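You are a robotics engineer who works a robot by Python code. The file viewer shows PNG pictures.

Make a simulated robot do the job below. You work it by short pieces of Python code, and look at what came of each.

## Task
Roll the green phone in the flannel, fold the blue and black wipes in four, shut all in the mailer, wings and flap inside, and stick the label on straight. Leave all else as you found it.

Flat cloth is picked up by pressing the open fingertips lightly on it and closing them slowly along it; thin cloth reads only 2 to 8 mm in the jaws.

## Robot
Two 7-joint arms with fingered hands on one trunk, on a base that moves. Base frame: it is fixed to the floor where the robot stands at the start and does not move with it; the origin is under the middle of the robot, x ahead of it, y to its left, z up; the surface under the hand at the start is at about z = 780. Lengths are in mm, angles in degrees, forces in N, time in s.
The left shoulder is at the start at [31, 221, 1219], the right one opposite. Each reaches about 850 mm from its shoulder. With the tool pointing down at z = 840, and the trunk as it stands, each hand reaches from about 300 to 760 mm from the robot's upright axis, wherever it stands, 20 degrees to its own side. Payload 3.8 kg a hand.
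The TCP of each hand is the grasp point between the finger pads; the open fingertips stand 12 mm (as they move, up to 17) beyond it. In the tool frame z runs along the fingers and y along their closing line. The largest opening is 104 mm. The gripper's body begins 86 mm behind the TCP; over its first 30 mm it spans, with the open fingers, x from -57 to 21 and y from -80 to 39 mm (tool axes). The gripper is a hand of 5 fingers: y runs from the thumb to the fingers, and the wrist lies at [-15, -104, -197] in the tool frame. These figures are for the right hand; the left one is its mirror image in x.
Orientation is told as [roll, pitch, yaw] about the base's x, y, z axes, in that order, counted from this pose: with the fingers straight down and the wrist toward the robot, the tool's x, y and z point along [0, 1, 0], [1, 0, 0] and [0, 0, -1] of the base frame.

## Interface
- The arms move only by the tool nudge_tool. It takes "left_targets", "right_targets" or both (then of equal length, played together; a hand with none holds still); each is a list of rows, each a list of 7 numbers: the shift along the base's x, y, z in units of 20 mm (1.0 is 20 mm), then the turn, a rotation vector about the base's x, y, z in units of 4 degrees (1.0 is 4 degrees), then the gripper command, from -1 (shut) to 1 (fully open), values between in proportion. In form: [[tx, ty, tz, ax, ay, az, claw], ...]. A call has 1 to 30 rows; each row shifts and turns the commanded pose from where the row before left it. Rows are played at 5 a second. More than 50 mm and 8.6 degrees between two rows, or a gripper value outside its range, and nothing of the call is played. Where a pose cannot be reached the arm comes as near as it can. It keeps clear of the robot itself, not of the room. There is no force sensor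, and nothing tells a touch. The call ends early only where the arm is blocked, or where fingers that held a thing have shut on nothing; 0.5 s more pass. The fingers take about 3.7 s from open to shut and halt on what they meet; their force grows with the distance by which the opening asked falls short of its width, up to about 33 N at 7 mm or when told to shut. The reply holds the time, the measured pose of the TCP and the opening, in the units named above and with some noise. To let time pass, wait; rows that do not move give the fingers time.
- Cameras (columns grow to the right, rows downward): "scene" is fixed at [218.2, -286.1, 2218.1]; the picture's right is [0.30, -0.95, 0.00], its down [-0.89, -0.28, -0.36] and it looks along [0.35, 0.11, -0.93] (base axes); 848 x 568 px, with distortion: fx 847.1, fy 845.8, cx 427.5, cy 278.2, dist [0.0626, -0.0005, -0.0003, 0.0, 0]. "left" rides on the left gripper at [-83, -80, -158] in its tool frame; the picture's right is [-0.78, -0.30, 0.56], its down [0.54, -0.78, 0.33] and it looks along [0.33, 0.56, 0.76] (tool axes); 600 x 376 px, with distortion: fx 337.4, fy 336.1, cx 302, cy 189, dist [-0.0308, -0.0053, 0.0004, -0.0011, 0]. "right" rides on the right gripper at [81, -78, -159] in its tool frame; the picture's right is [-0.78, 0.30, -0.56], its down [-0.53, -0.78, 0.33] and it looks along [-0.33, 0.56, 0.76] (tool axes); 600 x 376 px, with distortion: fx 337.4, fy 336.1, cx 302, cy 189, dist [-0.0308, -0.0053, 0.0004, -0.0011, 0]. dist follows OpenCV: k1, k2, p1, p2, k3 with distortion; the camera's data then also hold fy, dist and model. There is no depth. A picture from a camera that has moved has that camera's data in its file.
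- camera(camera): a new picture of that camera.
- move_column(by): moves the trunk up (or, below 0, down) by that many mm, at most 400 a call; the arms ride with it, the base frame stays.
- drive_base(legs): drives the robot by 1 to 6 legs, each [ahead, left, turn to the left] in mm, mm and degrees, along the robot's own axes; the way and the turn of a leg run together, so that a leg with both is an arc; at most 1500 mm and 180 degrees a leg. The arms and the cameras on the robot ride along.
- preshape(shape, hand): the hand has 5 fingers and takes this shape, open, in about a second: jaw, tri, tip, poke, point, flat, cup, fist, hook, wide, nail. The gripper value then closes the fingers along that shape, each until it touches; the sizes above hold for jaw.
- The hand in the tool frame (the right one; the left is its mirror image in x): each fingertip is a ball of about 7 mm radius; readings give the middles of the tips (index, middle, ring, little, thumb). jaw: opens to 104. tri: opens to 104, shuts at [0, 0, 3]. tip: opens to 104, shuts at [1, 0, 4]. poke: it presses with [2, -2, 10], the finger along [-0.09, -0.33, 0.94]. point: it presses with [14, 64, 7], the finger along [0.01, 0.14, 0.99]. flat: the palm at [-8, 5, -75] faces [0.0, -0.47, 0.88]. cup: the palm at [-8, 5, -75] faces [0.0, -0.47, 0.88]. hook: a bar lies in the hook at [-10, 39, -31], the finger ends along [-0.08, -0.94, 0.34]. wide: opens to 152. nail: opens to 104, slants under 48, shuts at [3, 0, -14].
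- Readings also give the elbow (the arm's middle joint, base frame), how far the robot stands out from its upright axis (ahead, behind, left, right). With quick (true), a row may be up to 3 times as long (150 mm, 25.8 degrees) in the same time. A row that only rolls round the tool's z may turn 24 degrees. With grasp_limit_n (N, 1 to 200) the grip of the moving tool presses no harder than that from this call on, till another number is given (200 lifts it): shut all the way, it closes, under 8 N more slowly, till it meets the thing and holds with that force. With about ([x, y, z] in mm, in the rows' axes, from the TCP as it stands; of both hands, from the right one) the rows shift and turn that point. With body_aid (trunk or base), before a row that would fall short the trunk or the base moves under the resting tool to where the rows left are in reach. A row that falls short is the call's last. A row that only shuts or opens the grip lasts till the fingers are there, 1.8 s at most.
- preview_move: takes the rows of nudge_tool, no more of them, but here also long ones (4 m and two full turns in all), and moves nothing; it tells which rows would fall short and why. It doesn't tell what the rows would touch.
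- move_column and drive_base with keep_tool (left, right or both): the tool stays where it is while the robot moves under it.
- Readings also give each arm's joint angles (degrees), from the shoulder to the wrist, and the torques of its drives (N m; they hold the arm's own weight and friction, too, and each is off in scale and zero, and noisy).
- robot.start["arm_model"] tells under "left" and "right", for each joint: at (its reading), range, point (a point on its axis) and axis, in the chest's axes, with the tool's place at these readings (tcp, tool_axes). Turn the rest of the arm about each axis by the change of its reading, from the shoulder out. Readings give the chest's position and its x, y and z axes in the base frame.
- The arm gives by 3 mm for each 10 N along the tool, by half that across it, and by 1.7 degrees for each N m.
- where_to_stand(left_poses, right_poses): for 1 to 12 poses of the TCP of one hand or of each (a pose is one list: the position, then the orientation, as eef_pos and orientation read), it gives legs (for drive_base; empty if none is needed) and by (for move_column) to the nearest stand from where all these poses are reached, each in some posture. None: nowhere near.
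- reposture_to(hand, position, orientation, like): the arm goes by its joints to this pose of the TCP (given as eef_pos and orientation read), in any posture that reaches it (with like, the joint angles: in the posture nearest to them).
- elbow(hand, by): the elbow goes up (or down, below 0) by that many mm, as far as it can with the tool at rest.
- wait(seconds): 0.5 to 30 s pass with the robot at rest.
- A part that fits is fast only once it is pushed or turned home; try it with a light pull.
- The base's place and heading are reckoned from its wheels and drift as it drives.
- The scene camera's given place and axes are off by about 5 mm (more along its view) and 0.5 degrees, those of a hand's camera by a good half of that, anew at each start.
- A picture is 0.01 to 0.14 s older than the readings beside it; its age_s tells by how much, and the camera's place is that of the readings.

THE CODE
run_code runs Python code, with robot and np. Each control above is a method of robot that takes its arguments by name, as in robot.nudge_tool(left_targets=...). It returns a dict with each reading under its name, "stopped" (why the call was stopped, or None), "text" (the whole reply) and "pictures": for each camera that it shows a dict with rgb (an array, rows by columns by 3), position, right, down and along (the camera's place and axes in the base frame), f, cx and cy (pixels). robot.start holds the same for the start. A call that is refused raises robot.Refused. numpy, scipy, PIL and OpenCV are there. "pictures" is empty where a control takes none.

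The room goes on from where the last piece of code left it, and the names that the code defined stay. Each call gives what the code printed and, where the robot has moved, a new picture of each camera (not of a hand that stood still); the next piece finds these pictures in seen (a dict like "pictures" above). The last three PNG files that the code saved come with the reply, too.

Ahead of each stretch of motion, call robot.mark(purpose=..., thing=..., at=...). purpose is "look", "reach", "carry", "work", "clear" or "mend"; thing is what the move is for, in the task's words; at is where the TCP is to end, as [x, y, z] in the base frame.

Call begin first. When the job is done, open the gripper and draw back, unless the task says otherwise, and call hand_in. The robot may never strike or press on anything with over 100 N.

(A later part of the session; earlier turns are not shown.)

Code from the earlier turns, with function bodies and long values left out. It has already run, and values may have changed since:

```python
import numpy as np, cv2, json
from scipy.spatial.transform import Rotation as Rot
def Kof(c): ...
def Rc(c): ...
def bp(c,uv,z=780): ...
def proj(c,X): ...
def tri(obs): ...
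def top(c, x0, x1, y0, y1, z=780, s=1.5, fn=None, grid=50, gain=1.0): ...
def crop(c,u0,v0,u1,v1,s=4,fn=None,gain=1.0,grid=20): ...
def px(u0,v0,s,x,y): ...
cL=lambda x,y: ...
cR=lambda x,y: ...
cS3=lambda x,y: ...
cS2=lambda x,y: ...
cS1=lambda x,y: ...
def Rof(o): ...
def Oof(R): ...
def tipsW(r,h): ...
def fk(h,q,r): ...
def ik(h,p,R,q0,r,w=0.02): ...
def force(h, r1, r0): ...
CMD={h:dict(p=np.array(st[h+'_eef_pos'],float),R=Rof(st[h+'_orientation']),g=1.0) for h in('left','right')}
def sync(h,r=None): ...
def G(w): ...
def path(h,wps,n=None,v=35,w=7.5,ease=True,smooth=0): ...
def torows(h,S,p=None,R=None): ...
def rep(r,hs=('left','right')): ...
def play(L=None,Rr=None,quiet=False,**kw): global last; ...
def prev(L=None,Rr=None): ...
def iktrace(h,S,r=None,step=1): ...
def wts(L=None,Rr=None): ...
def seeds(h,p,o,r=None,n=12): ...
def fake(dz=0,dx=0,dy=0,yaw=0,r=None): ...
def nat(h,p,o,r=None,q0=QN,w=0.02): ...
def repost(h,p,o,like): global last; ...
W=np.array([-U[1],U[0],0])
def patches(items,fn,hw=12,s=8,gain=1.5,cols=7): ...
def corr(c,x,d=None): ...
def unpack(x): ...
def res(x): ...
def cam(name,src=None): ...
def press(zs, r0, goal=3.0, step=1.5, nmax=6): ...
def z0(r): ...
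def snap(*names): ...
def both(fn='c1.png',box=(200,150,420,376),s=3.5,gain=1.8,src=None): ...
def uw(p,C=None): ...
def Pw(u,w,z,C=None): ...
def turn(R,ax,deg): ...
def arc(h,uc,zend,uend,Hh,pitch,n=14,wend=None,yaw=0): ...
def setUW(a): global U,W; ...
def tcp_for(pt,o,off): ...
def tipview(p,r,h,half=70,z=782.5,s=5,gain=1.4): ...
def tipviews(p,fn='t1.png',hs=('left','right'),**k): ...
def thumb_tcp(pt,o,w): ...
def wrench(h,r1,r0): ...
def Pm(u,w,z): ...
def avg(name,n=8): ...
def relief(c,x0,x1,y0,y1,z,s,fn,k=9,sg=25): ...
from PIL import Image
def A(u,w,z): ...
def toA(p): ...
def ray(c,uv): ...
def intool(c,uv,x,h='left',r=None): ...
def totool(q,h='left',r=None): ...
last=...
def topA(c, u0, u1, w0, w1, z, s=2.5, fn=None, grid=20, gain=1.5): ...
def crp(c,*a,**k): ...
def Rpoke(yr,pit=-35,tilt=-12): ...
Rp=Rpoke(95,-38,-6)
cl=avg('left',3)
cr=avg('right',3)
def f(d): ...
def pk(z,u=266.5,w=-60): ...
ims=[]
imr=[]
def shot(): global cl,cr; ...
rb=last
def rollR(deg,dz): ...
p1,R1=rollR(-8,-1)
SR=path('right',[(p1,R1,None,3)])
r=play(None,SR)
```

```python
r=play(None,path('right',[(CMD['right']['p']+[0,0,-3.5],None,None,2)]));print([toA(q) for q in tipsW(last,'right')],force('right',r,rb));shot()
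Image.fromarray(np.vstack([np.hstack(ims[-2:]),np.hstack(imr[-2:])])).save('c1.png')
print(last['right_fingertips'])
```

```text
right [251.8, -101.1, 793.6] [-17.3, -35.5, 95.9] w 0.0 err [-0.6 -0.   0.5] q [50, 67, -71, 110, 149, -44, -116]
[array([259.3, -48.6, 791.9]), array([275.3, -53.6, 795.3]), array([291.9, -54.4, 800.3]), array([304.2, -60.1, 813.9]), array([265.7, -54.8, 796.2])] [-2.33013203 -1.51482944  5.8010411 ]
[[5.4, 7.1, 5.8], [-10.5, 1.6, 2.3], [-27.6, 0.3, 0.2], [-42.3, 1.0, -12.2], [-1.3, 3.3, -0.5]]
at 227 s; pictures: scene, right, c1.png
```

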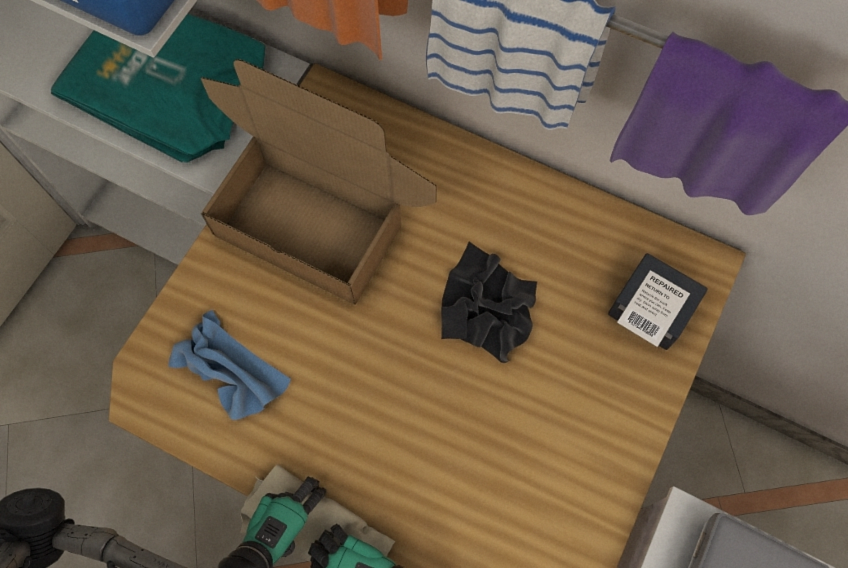

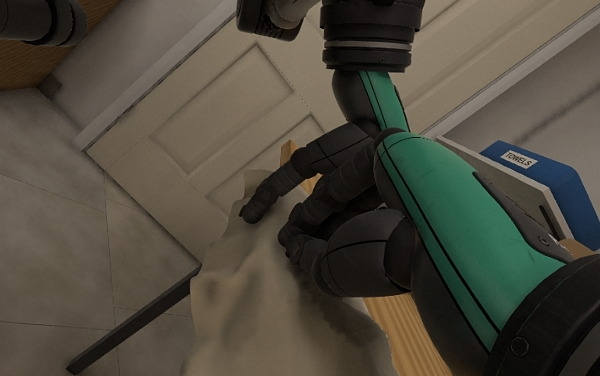

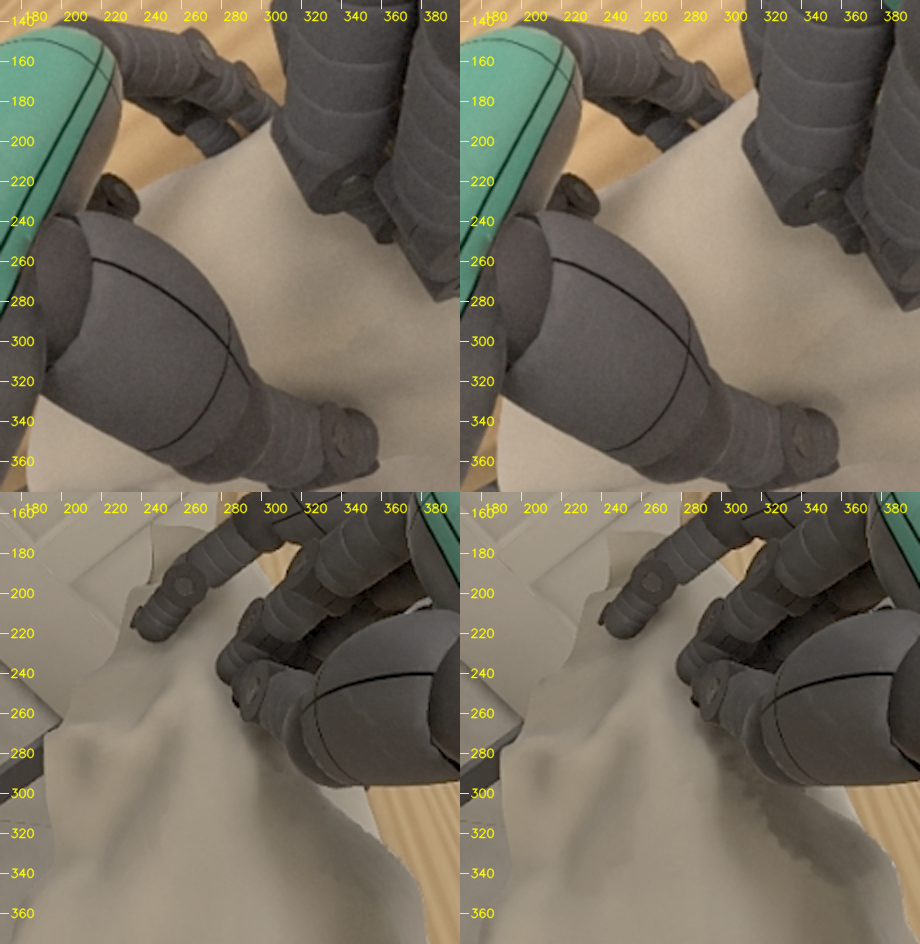

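```python
cl0=cl
r=play(None,path('right',[(CMD['right']['p']+[0,0,-3.5],None,None,2)]));print([toA(q) for q in tipsW(last,'right')],force('right',r,rb));shot()
Image.fromarray(np.vstack([np.hstack([ims[-3],ims[-1]]),np.hstack([imr[-3],imr[-1]])])).save('c1.png')
print(last['right_fingertips'],last['left_fingertips'],last['left_eef_pos'])
```

```text
right [251.0, -100.6, 791.9] [-17.5, -35.6, 96.0] w 0.0 err [-1.4  0.5  2.3] q [50, 67, -71, 110, 149, -44, -116]
[array([258.4, -48.2, 790.2]), array([274.5, -53.3, 793.6]), array([291. , -54. , 798.7]), array([303.3, -59.8, 812.3]), array([264.8, -54.5, 794.5])] [-2.57424986 -0.09966965  9.49934904]
[[5.4, 7.1, 5.8], [-10.5, 1.6, 2.3], [-27.6, 0.3, 0.2], [-42.3, 1.0, -12.2], [-1.3, 3.3, -0.5]] [[-7.8, 49.2, 4.1], [9.0, 49.1, 3.6], [24.9, -7.2, -55.7], [35.6, -8.9, -62.0], [-0.2, -49.9, 3.5]] [289.3, -49.3, 782.9]
at 228 s; pictures: scene, c1.png
```

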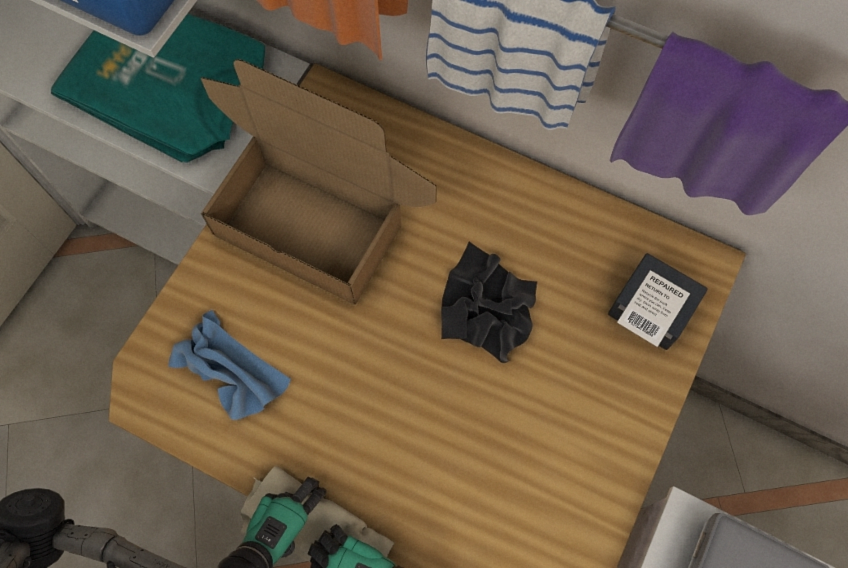

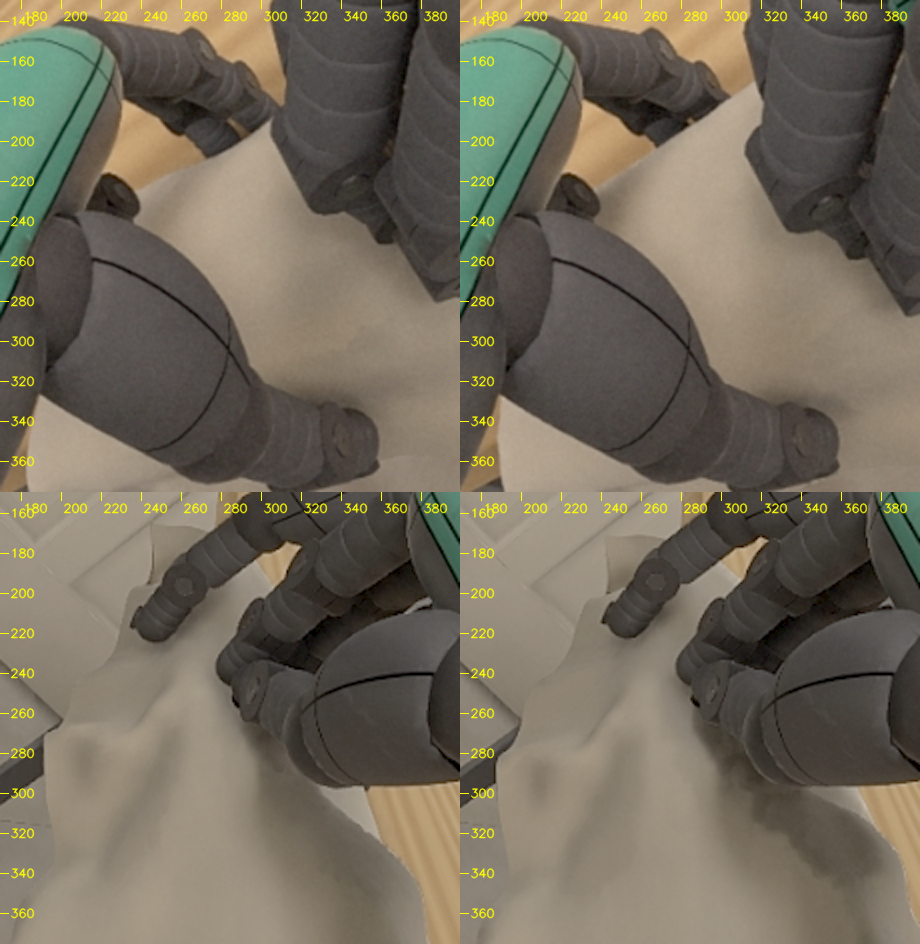

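```python
a,b,c_=ims[0],ims[-3],ims[-1]
z=[cv2.resize(x[40:220,100:320],None,fx=2.2,fy=2.2,interpolation=cv2.INTER_CUBIC) for x in (b,c_)]
g=lambda x:cv2.cvtColor(x,cv2.COLOR_RGB2GRAY)
ov=np.dstack([g(z[0]),g(z[1]),g(z[1])])
im=crp(cl,220,150,330,240,4.4,None,1.6)
for th,col in ((0,(255,0,0)),(7,(255,255,0)),(14,(0,255,0))):
    for w_ in range(-30,50,5):
        t=np.radians(th);q=A(281+(50.5*np.cos(t)-10.5*np.sin(t)),w_,781.3+50.5*np.sin(t)+10.5*np.cos(t))
        u_,v_=proj(cl,q);cv2.circle(im,(int((u_-220)*4.4),int((v_-150)*4.4)),2,col,-1)
Image.fromarray(np.vstack([np.hstack(z),np.hstack([ov,im[:ov.shape[0],:ov.shape[1]]])])).save('c1.png')
crp(avg('scene',4),220,450,420,568,5,'c2.png',1.4)
```

```text
at 228 s; pictures: c1.png, c2.png
```

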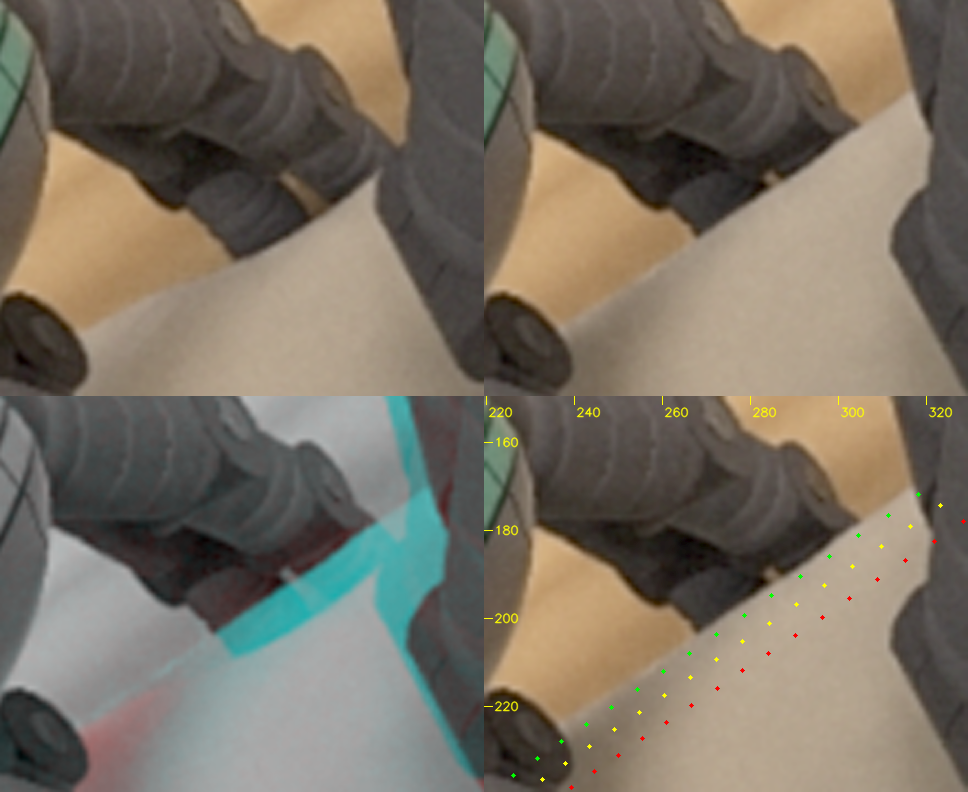

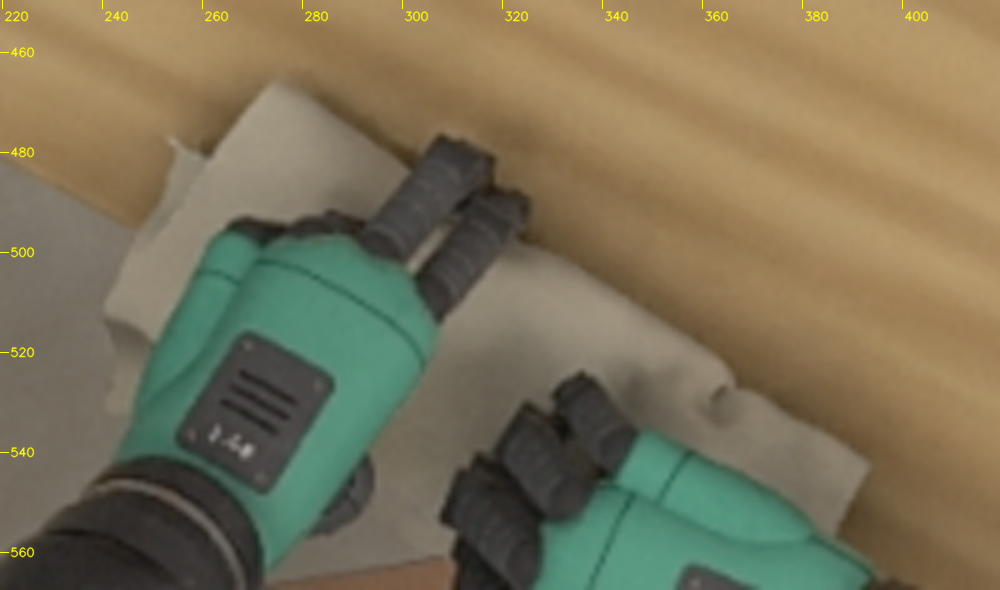

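```python
robot.mark(purpose='reach',thing='green phone rolled in the flannel',at=A(294,0,783).round().tolist())
r=play(path('left',[(None,None,G(62),5),(None,None,None,2)]),None,grasp_limit_n=16)
print(last['left_fingertips'],last['left_gripper_width']);shot()
Image.fromarray(np.vstack([np.hstack(ims[-2:]),np.hstack(imr[-2:])])).save('c1.png')
```

```text
left [289.7, -49.4, 783.0] [0.1, -13.1, -9.9] w 65.6 err [0.2 0.1 0.4] q [45, 24, -75, 123, -9, -96, 75]
[[-9.1, 41.5, 4.5], [8.8, 39.8, 3.3], [24.9, -3.7, -66.3], [36.4, -4.2, -69.8], [1.6, -41.8, 2.6]] 65.6
at 230 s; pictures: scene, left, c1.png
```

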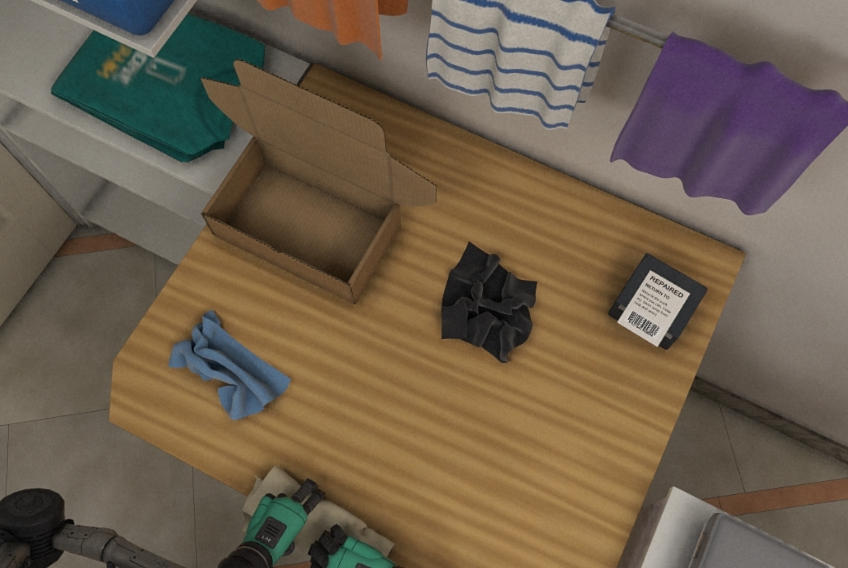

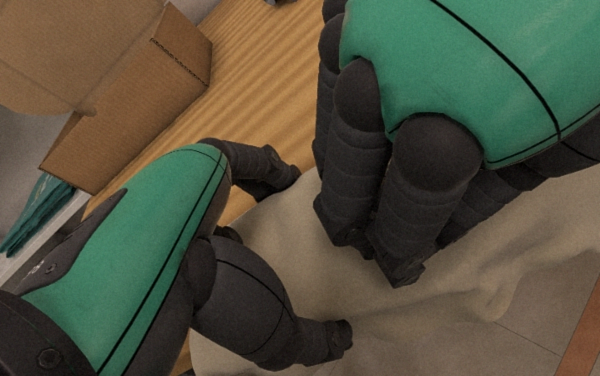

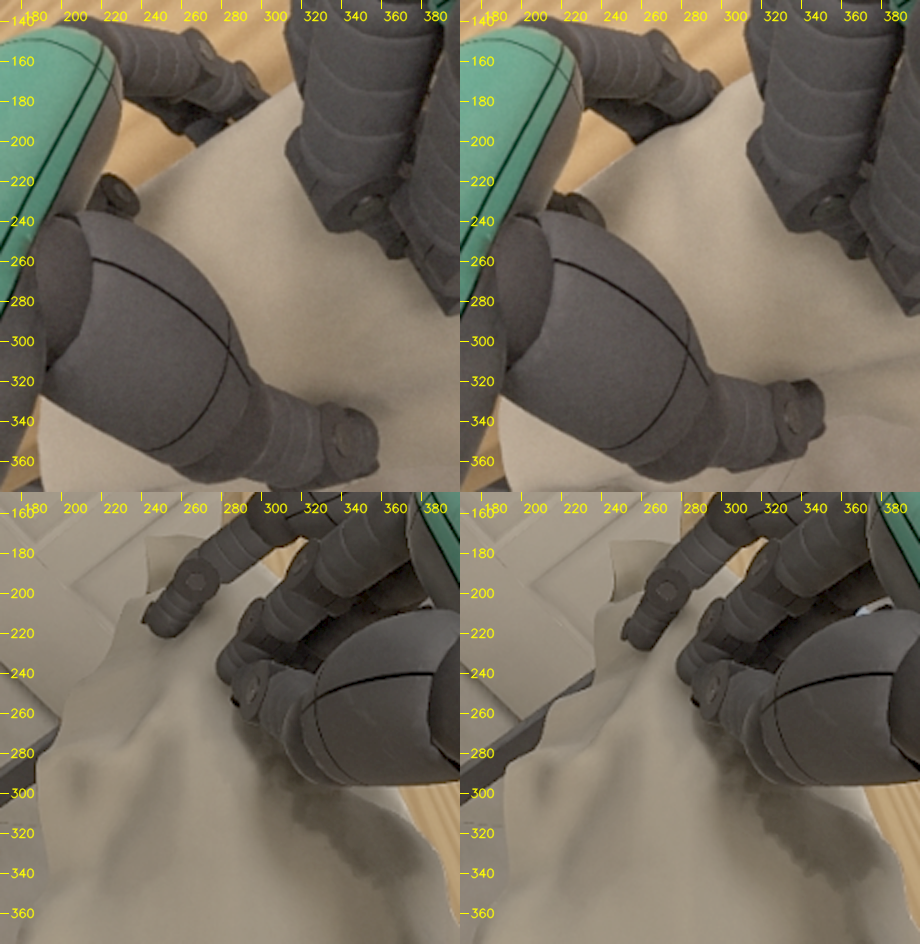

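```python
robot.mark(purpose='clear',thing='green phone rolled in the flannel',at=A(345,-190,865).round().tolist())
SR=path('right',[(CMD['right']['p']+[0,0,22]-8*W,None,None,2),(A(345,-190,865),[0,-15,68],G(40),6)],smooth=1)
SL=path('left',[(None,None,G(58),2)])
r=play(SL,SR);print(last['left_fingertips'])
robot.mark(purpose='carry',thing='green phone rolled in the flannel',at=Pm(85,10,800).round().tolist())
SL=path('left',[(A(298,0,789),[0,-9,-9.7],None,2),(A(312,0,799),[0,-3,-9.7],None,2),(A(350,0,806),[0,0,-9.7],None,3)])
r=play(SL);print(last['left_fingertips'])
cl=avg('left',3);cr=avg('right',3)
crp(cl,170,60,520,376,2.8,'c1.png',1.6);crp(cr,100,80,400,330,3.5,'c2.png',1.8)
```

```text
left [290.2, -49.5, 783.4] [0.1, -13.1, -9.9] w 64.6 err [ 0.7 -0.   0.8] q [45, 24, -75, 123, -9, -96, 75]
right [308.4, -245.4, 864.9] [0.0, -14.8, 67.8] w 38.8 err [ 0.3  0.  -0.1] q [69, 77, -68, 107, 127, -53, -66]
[[-9.1, 41.5, 4.5], [8.0, 39.1, 3.2], [24.9, -3.7, -66.3], [36.4, -4.2, -69.8], [1.1, -41.0, 3.3]]
left [345.8, -58.8, 805.8] [-0.2, 0.1, -9.9] w 58.7 err [ 0.8  0.2 -0.2] q [51, 18, -62, 112, 12, -97, 63]
[[-8.8, 41.1, 2.9], [9.3, 30.9, 3.0], [24.9, -3.7, -66.3], [36.4, -4.2, -69.8], [2.4, -39.7, 3.6]]
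at 235 s; pictures: scene, right, left, c1.png, c2.png
```

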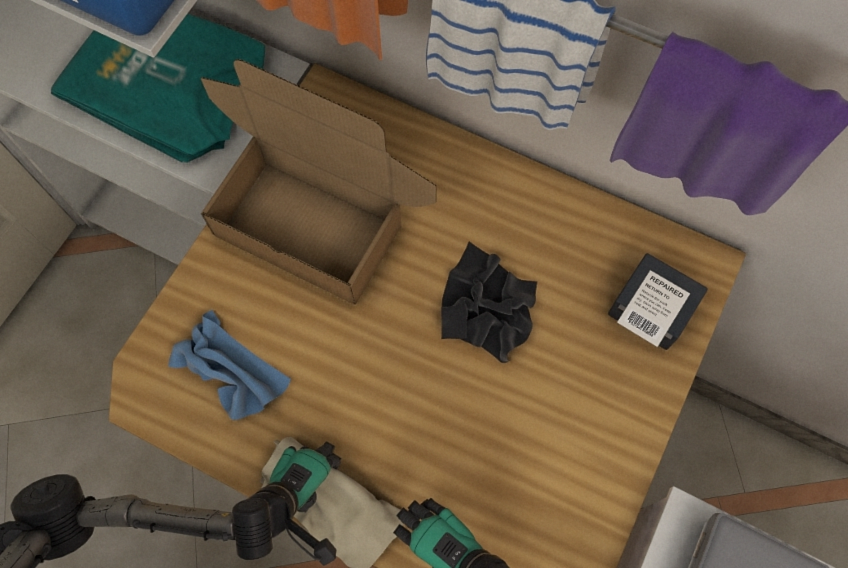

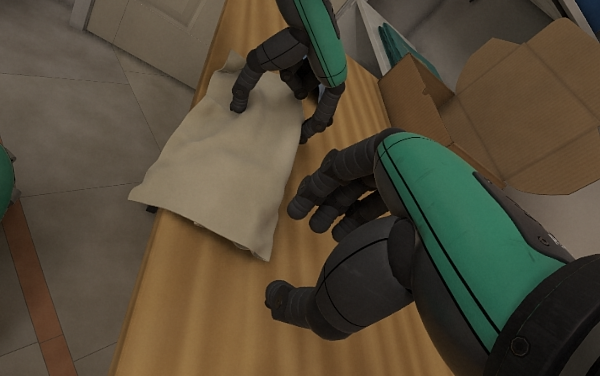

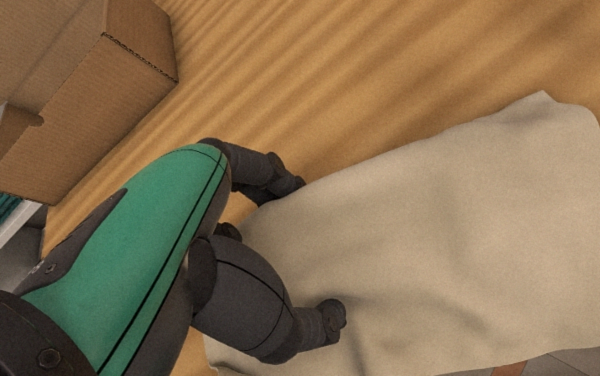

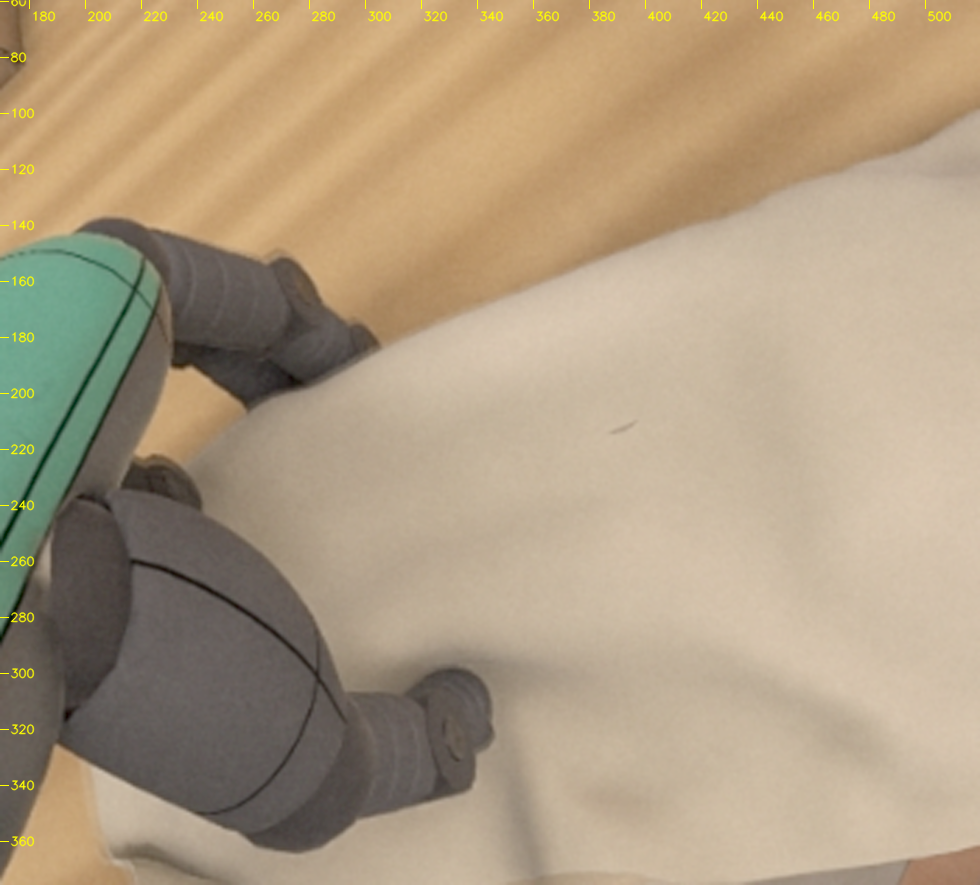

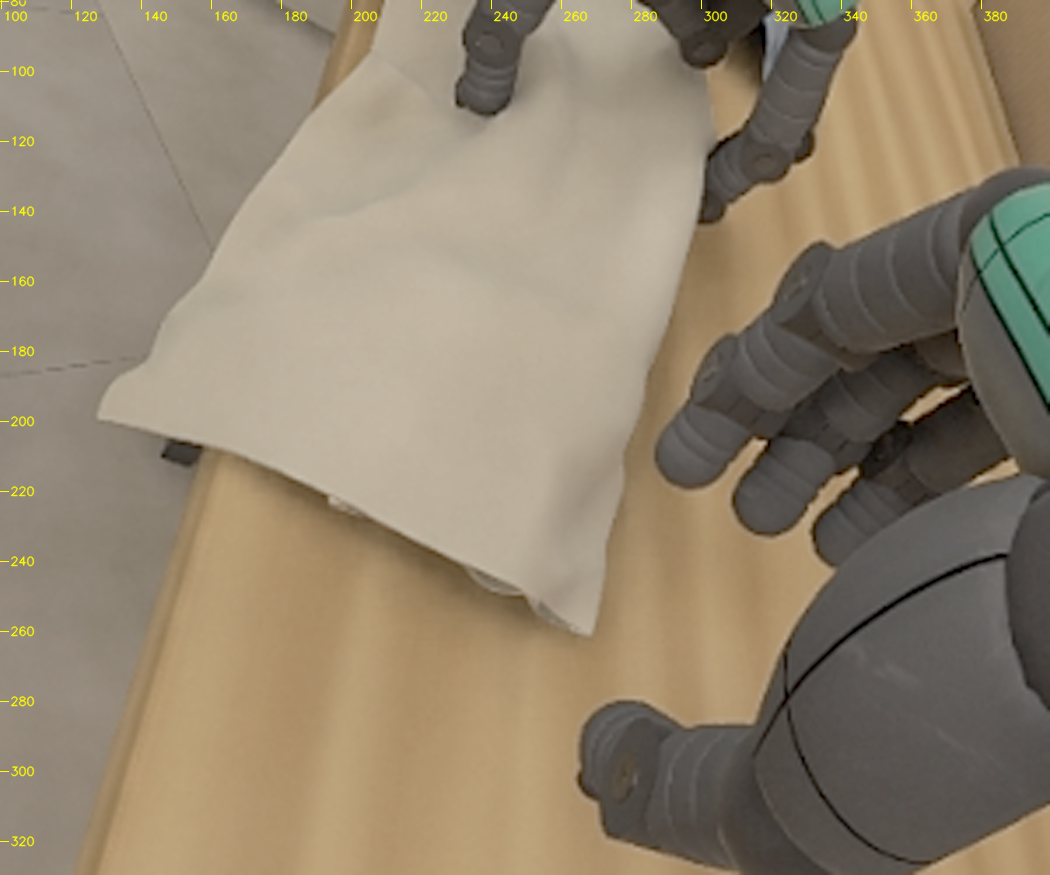

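```python
cs=avg('scene',6);cl=avg('left',6);cr=avg('right',6)
a=topA(cs,250,420,-180,130,800,3);b=topA(cl,250,420,-180,130,800,3);c_=topA(cr,250,420,-180,130,800,3)
Image.fromarray(np.vstack([a,b,c_])).save('t1.png')
print([toA(q) for q in tipsW(last,'left')])
crp(cr,190,30,350,170,7,'c2.png',1.8)
print(last['left_joint torques'],last['left_joint angles'])
```

```text
[array([391.8,  -8.6, 802.9]), array([381.7,   9.5, 802.7]), array([347.3,  25.4, 872. ]), array([346.8,  37. , 875.5]), array([311.1,   2.8, 802.3])]
[15.47, -2.14, 7.63, 5.88, -1.33, 0.74, 0.03] [51.0, 17.6, -61.7, 111.5, 11.9, -96.7, 63.4]
at 235 s; pictures: t1.png, c2.png
```

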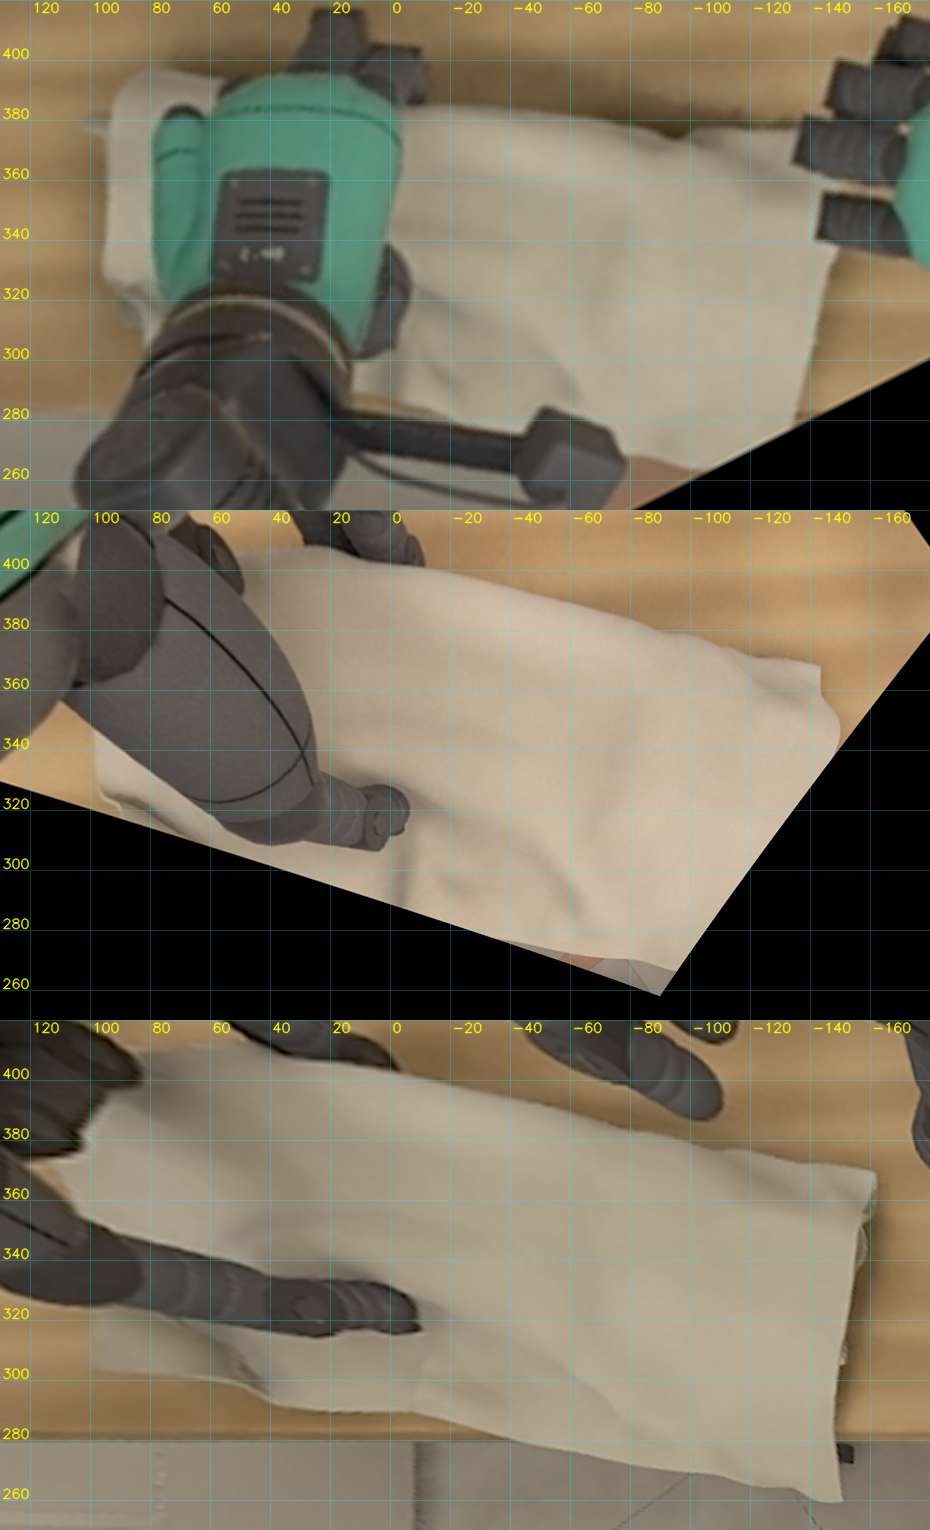

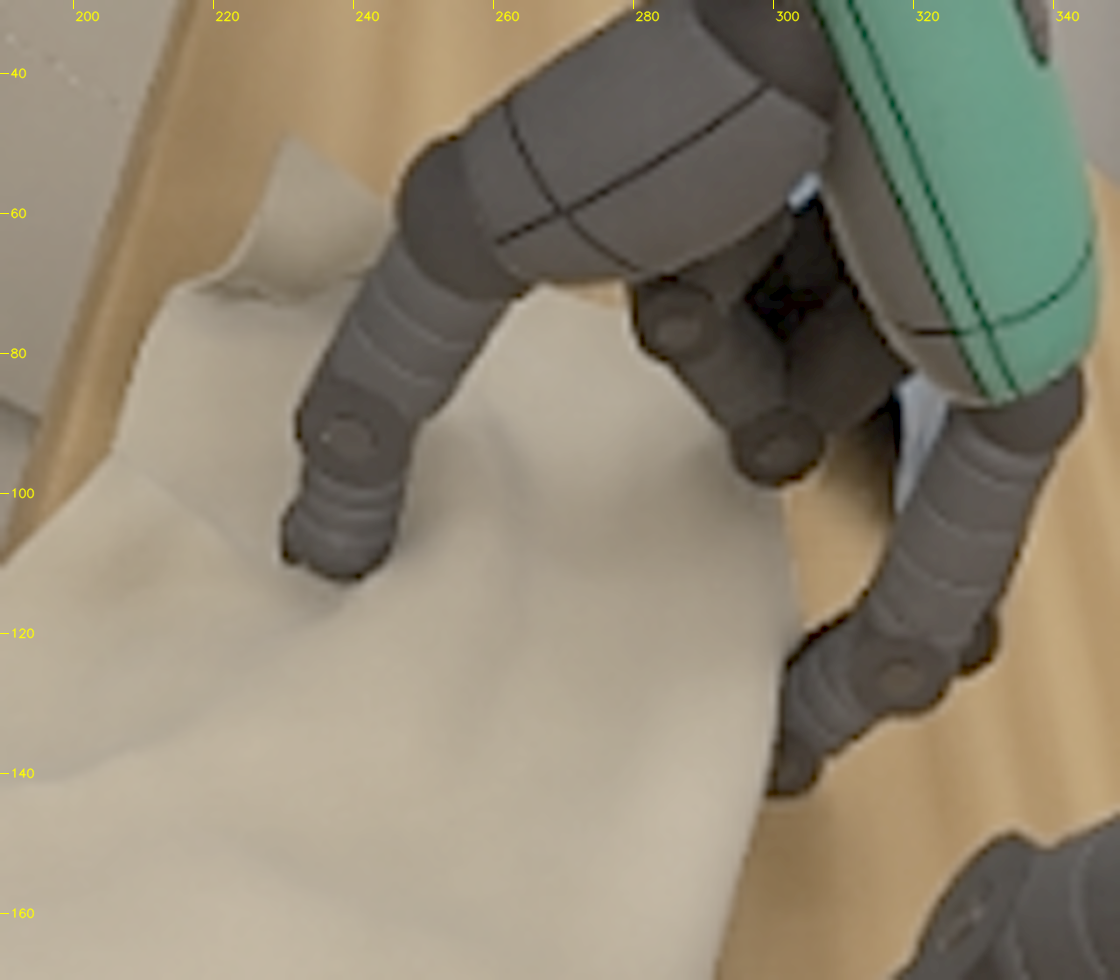

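```python
TL=tipsW(last,'left')
for q in TL[[0,1,4]]: print(toA(q),proj(cl,q).round(1),proj(cr,q).round(1))
for nm,a,b in [('thumb tip',(333,311),(238,105)),('thumb IP disc',(331,324),(239,91)),('idx PIP',(277,163),(318,126)),('idx DIP',(298,181),(303,138))]:
    t=tri([(cl,a),(cr,b)]); print(nm,toA(t[0]),totool(t[0]),t[1])
print(toA(cl['position']),toA(cr['position']),toA(cs['position']))
r=robot.camera(camera='left');print({k:v for k,v in r.items() if k.startswith('left')})
def enh(c,box,s,k=5,sg=25):
    u0,v0,u1,v1=box;g=c['rgb'][v0:v1,u0:u1].astype(np.float32);g=cv2.resize(g,None,fx=s,fy=s,interpolation=cv2.INTER_CUBIC)
    L=g.mean(2);m=((g[...,2]/(g[...,0]+1))>.6)&(L>55);m=cv2.erode(m.astype(np.uint8),np.ones((5,5))).astype(np.float32)
    b=cv2.GaussianBlur(L*m,(0,0),sg*s)/(cv2.GaussianBlur(m,(0,0),sg*s)+1e-3)
    o=np.clip((cv2.GaussianBlur(L,(0,0),1.5)-b)*k+128,0,255)
    return np.clip(np.where(m[...,None]>0,np.dstack([o]*3),g*1.3),0,255).astype(np.uint8)
Image.fromarray(enh(cl,(180,80,600,376),2.6)).save('c1.png');Image.fromarray(enh(cr,(110,30,350,280),4)).save('c2.png')
```

```text
[391.8  -8.6 802.9] [303.9 196.1] [292.5 140.6]
[381.7   9.5 802.7] [286.5 223.7] [285.  125.9]
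[311.1   2.8 802.3] [333.6 331.4] [227.8  97.7]
thumb tip [321.3  -1.4 803.4] [ -1.8 -29.4   2.5] [1.2, 1.2]
thumb IP disc [311.9  -7.5 822.4] [ -7.9 -38.9 -16.5] [1.6, 1.6]
idx PIP [396.2 -16.3 839.2] [-16.5  45.4 -33.4] [1.0, 1.0]
idx DIP [395.2 -14.1 816. ] [-14.3  44.5 -10.2] [0.7, 0.7]
[276.6 -81.  967.2] [ 242.  -288.9 1001.3] [ 264.9 -242.8 2212.6]
{}
at 235 s; pictures: c1.png, c2.png
```

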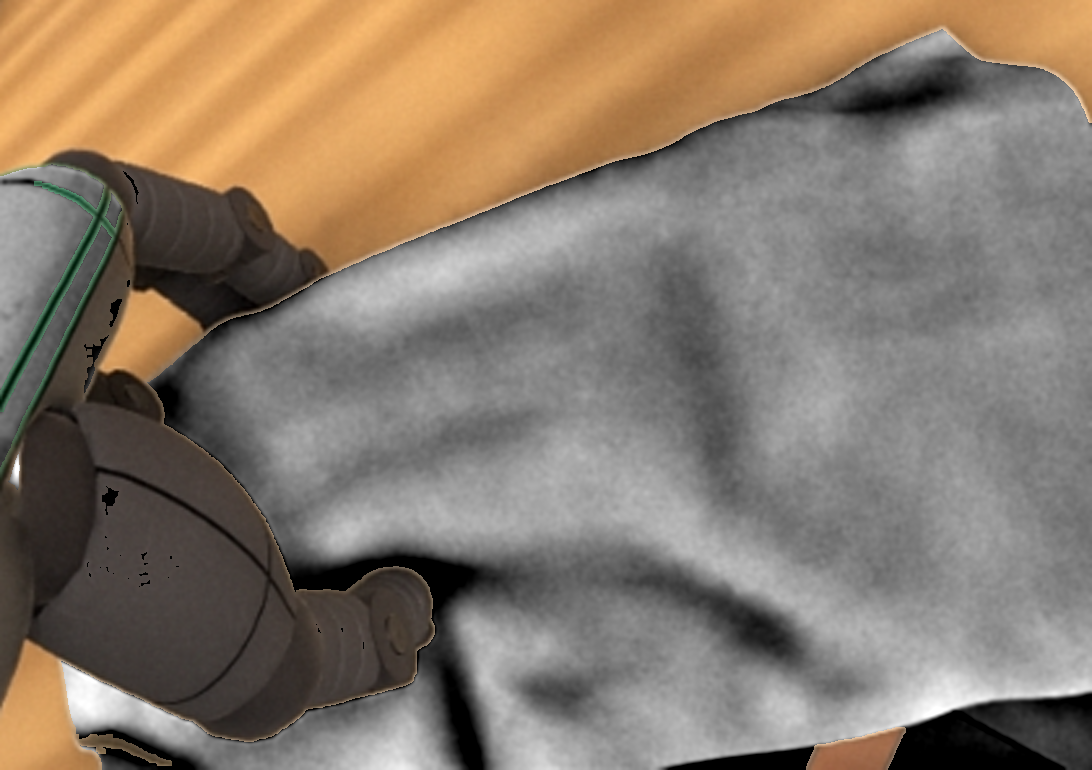

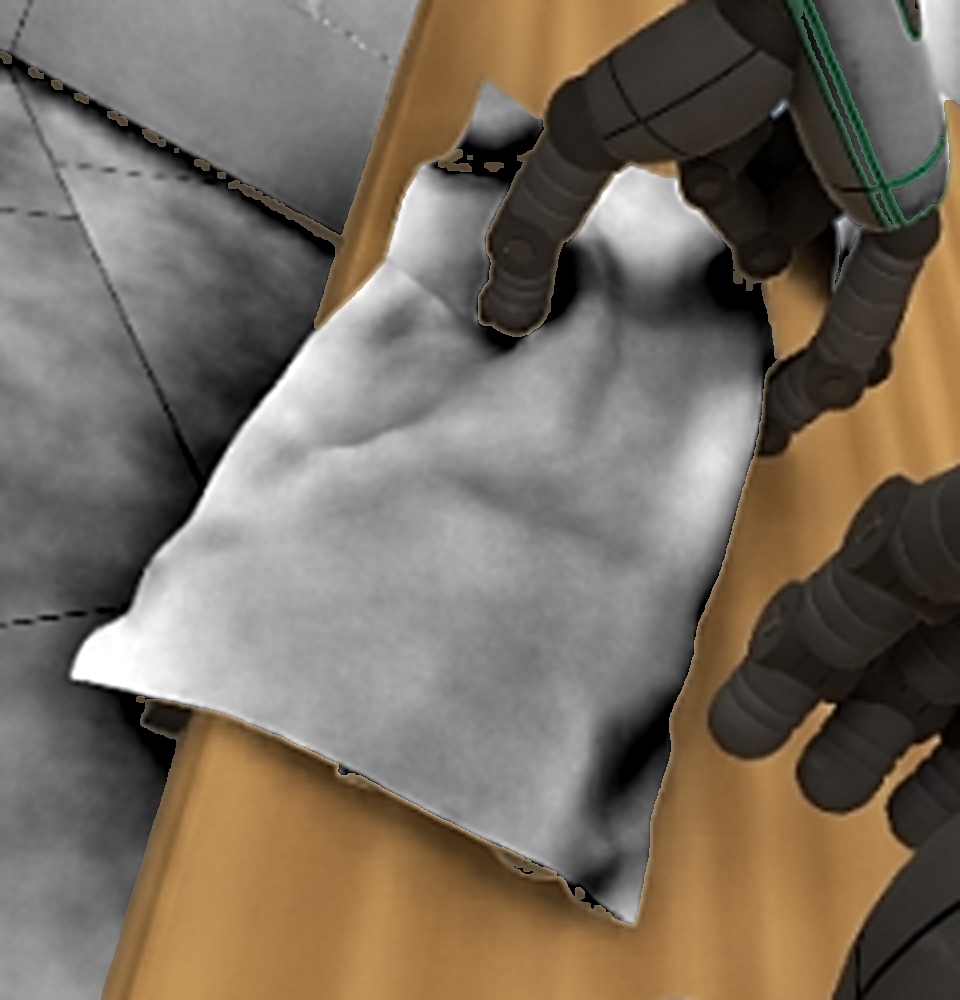

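```python
r=robot.wait(seconds=0.5);last=r
print(r['left_fingertips'],r['left_gripper_width'],r['left_eef_pos'],r['left_orientation'],r['left_joint torques'])
print([toA(q) for q in tipsW(last,'left')])
cl=avg('left',5);cr=avg('right',5)
for q in tipsW(last,'left')[[0,1,4]]: print(proj(cl,q).round(1),proj(cr,q).round(1))
crp(cl,200,130,420,376,4,'c1.png',1.6);crp(cr,190,30,350,170,7,'c2.png',1.8)
```

```text
[[-8.2, 32.4, 4.3], [7.6, 32.4, 3.8], [24.5, -7.1, -56.9], [35.6, -8.1, -64.0], [-0.3, -30.9, 3.1]] 49.2 [345.5, -58.7, 806.1] [-0.2, 0.1, -9.8] [15.01, -2.34, 7.04, 5.24, -0.82, 0.43, -0.07]
[array([382.8,  -7.9, 801.8]), array([382.9,   7.9, 802.2]), array([343.5,  25.1, 862.9]), array([342.5,  36.2, 870. ]), array([3.195e+02, 1.000e-01, 8.031e+02])]
[308.  208.4] [285.3 137.2]
[288.1 220.9] [285.6 127.6]
[331.3 312.9] [235.3 103.1]
at 235 s; pictures: scene, c1.png, c2.png
```

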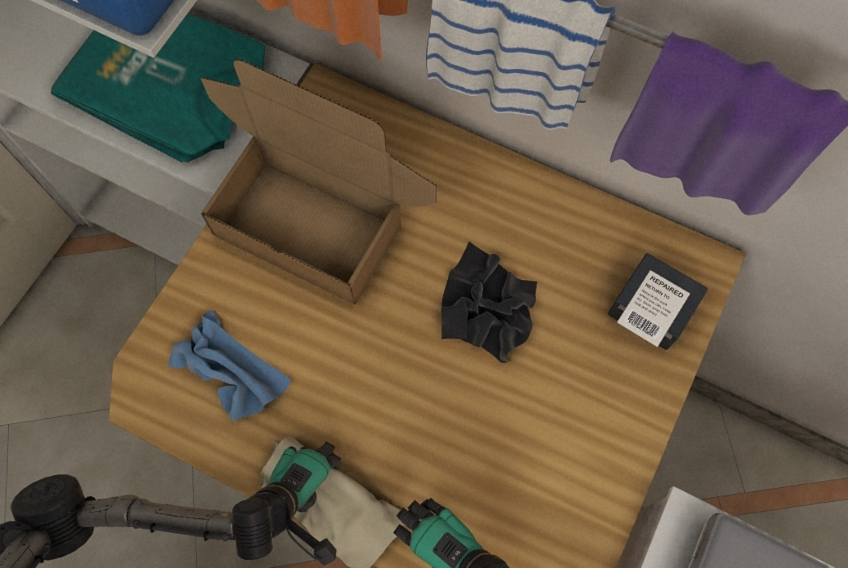

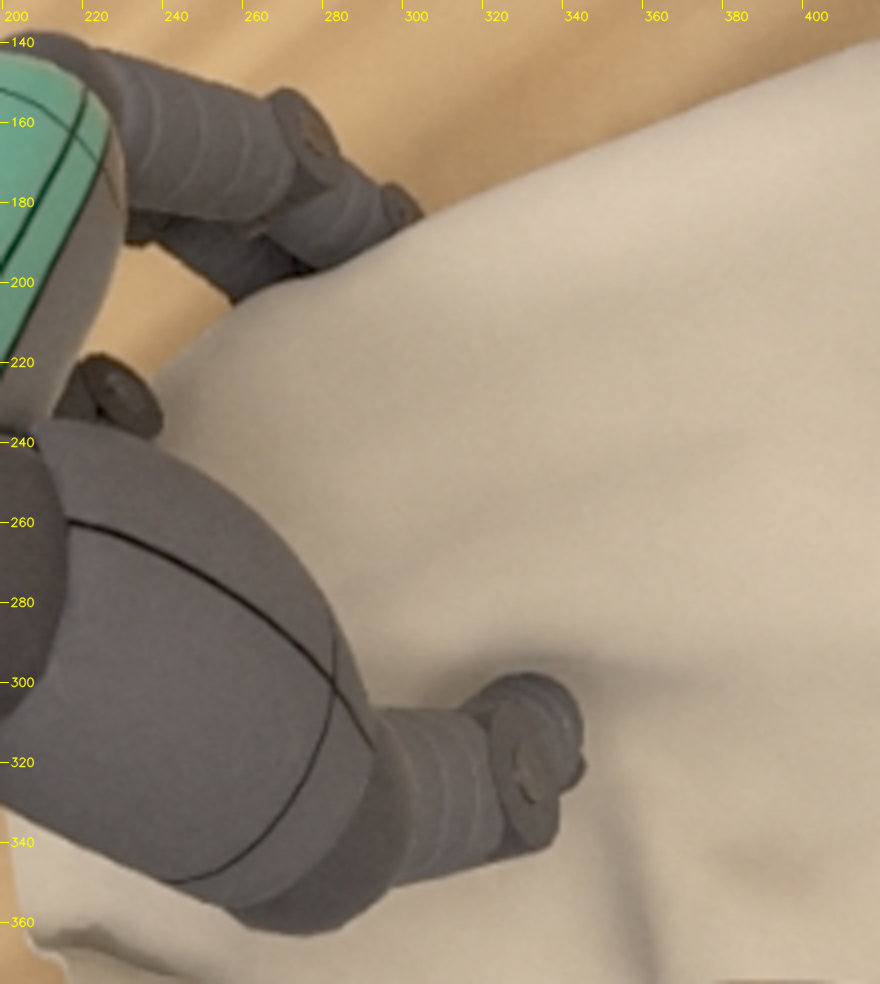

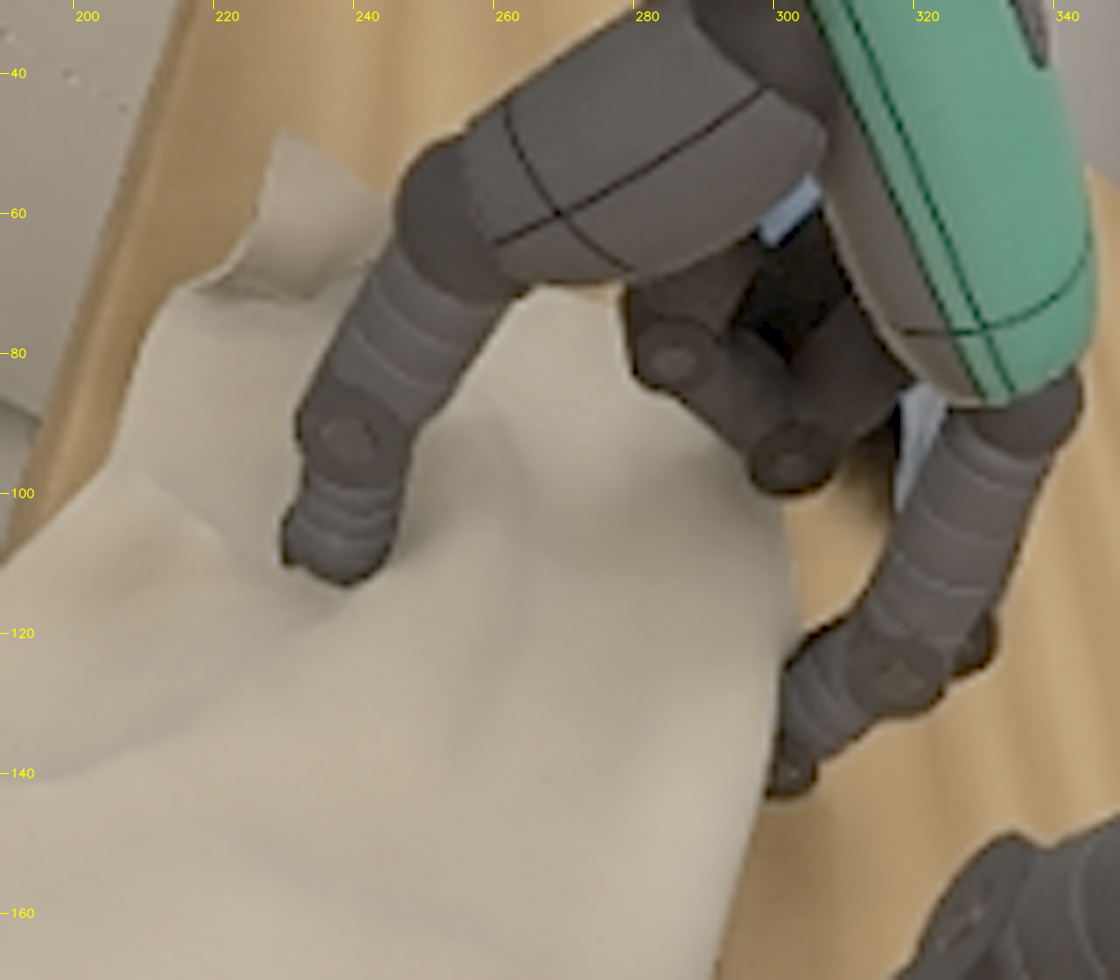

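```python
robot.mark(purpose='mend',thing='green phone rolled in the flannel',at=A(312,5,836).round().tolist())
CMD['left']['g']=G(49)
SL=path('left',[(A(349,1,810.5),None,G(45),2),(A(343.5,3,821),None,G(32),5)])
r=play(SL,None,grasp_limit_n=8)
def st():
    global cl,cr
    print(last['left_fingertips'],last['left_gripper_width'],[toA(q) for q in tipsW(last,'left')[[0,1,4]]])
    cl=avg('left',3);cr=avg('right',3)
    crp(cl,170,60,520,376,2.8,'c1.png',1.6);crp(cr,110,0,360,280,3.5,'c2.png',1.8)
st()
```

```text
left [339.9, -54.8, 820.9] [-0.2, 0.1, -9.8] w 26.8 err [ 0.8  0.1 -0.1] q [51, 18, -61, 114, 13, -99, 63]
[[-8.8, 20.7, 3.8], [7.7, 20.9, 3.5], [25.1, -6.0, -61.9], [36.0, -7.2, -68.1], [0.3, -17.8, 3.2]] 26.8 [array([365. ,  -5.6, 817.1]), array([365.2,  10.9, 817.3]), array([326.5,   3.6, 817.7])]
at 237 s; pictures: scene, left, c1.png, c2.png
```

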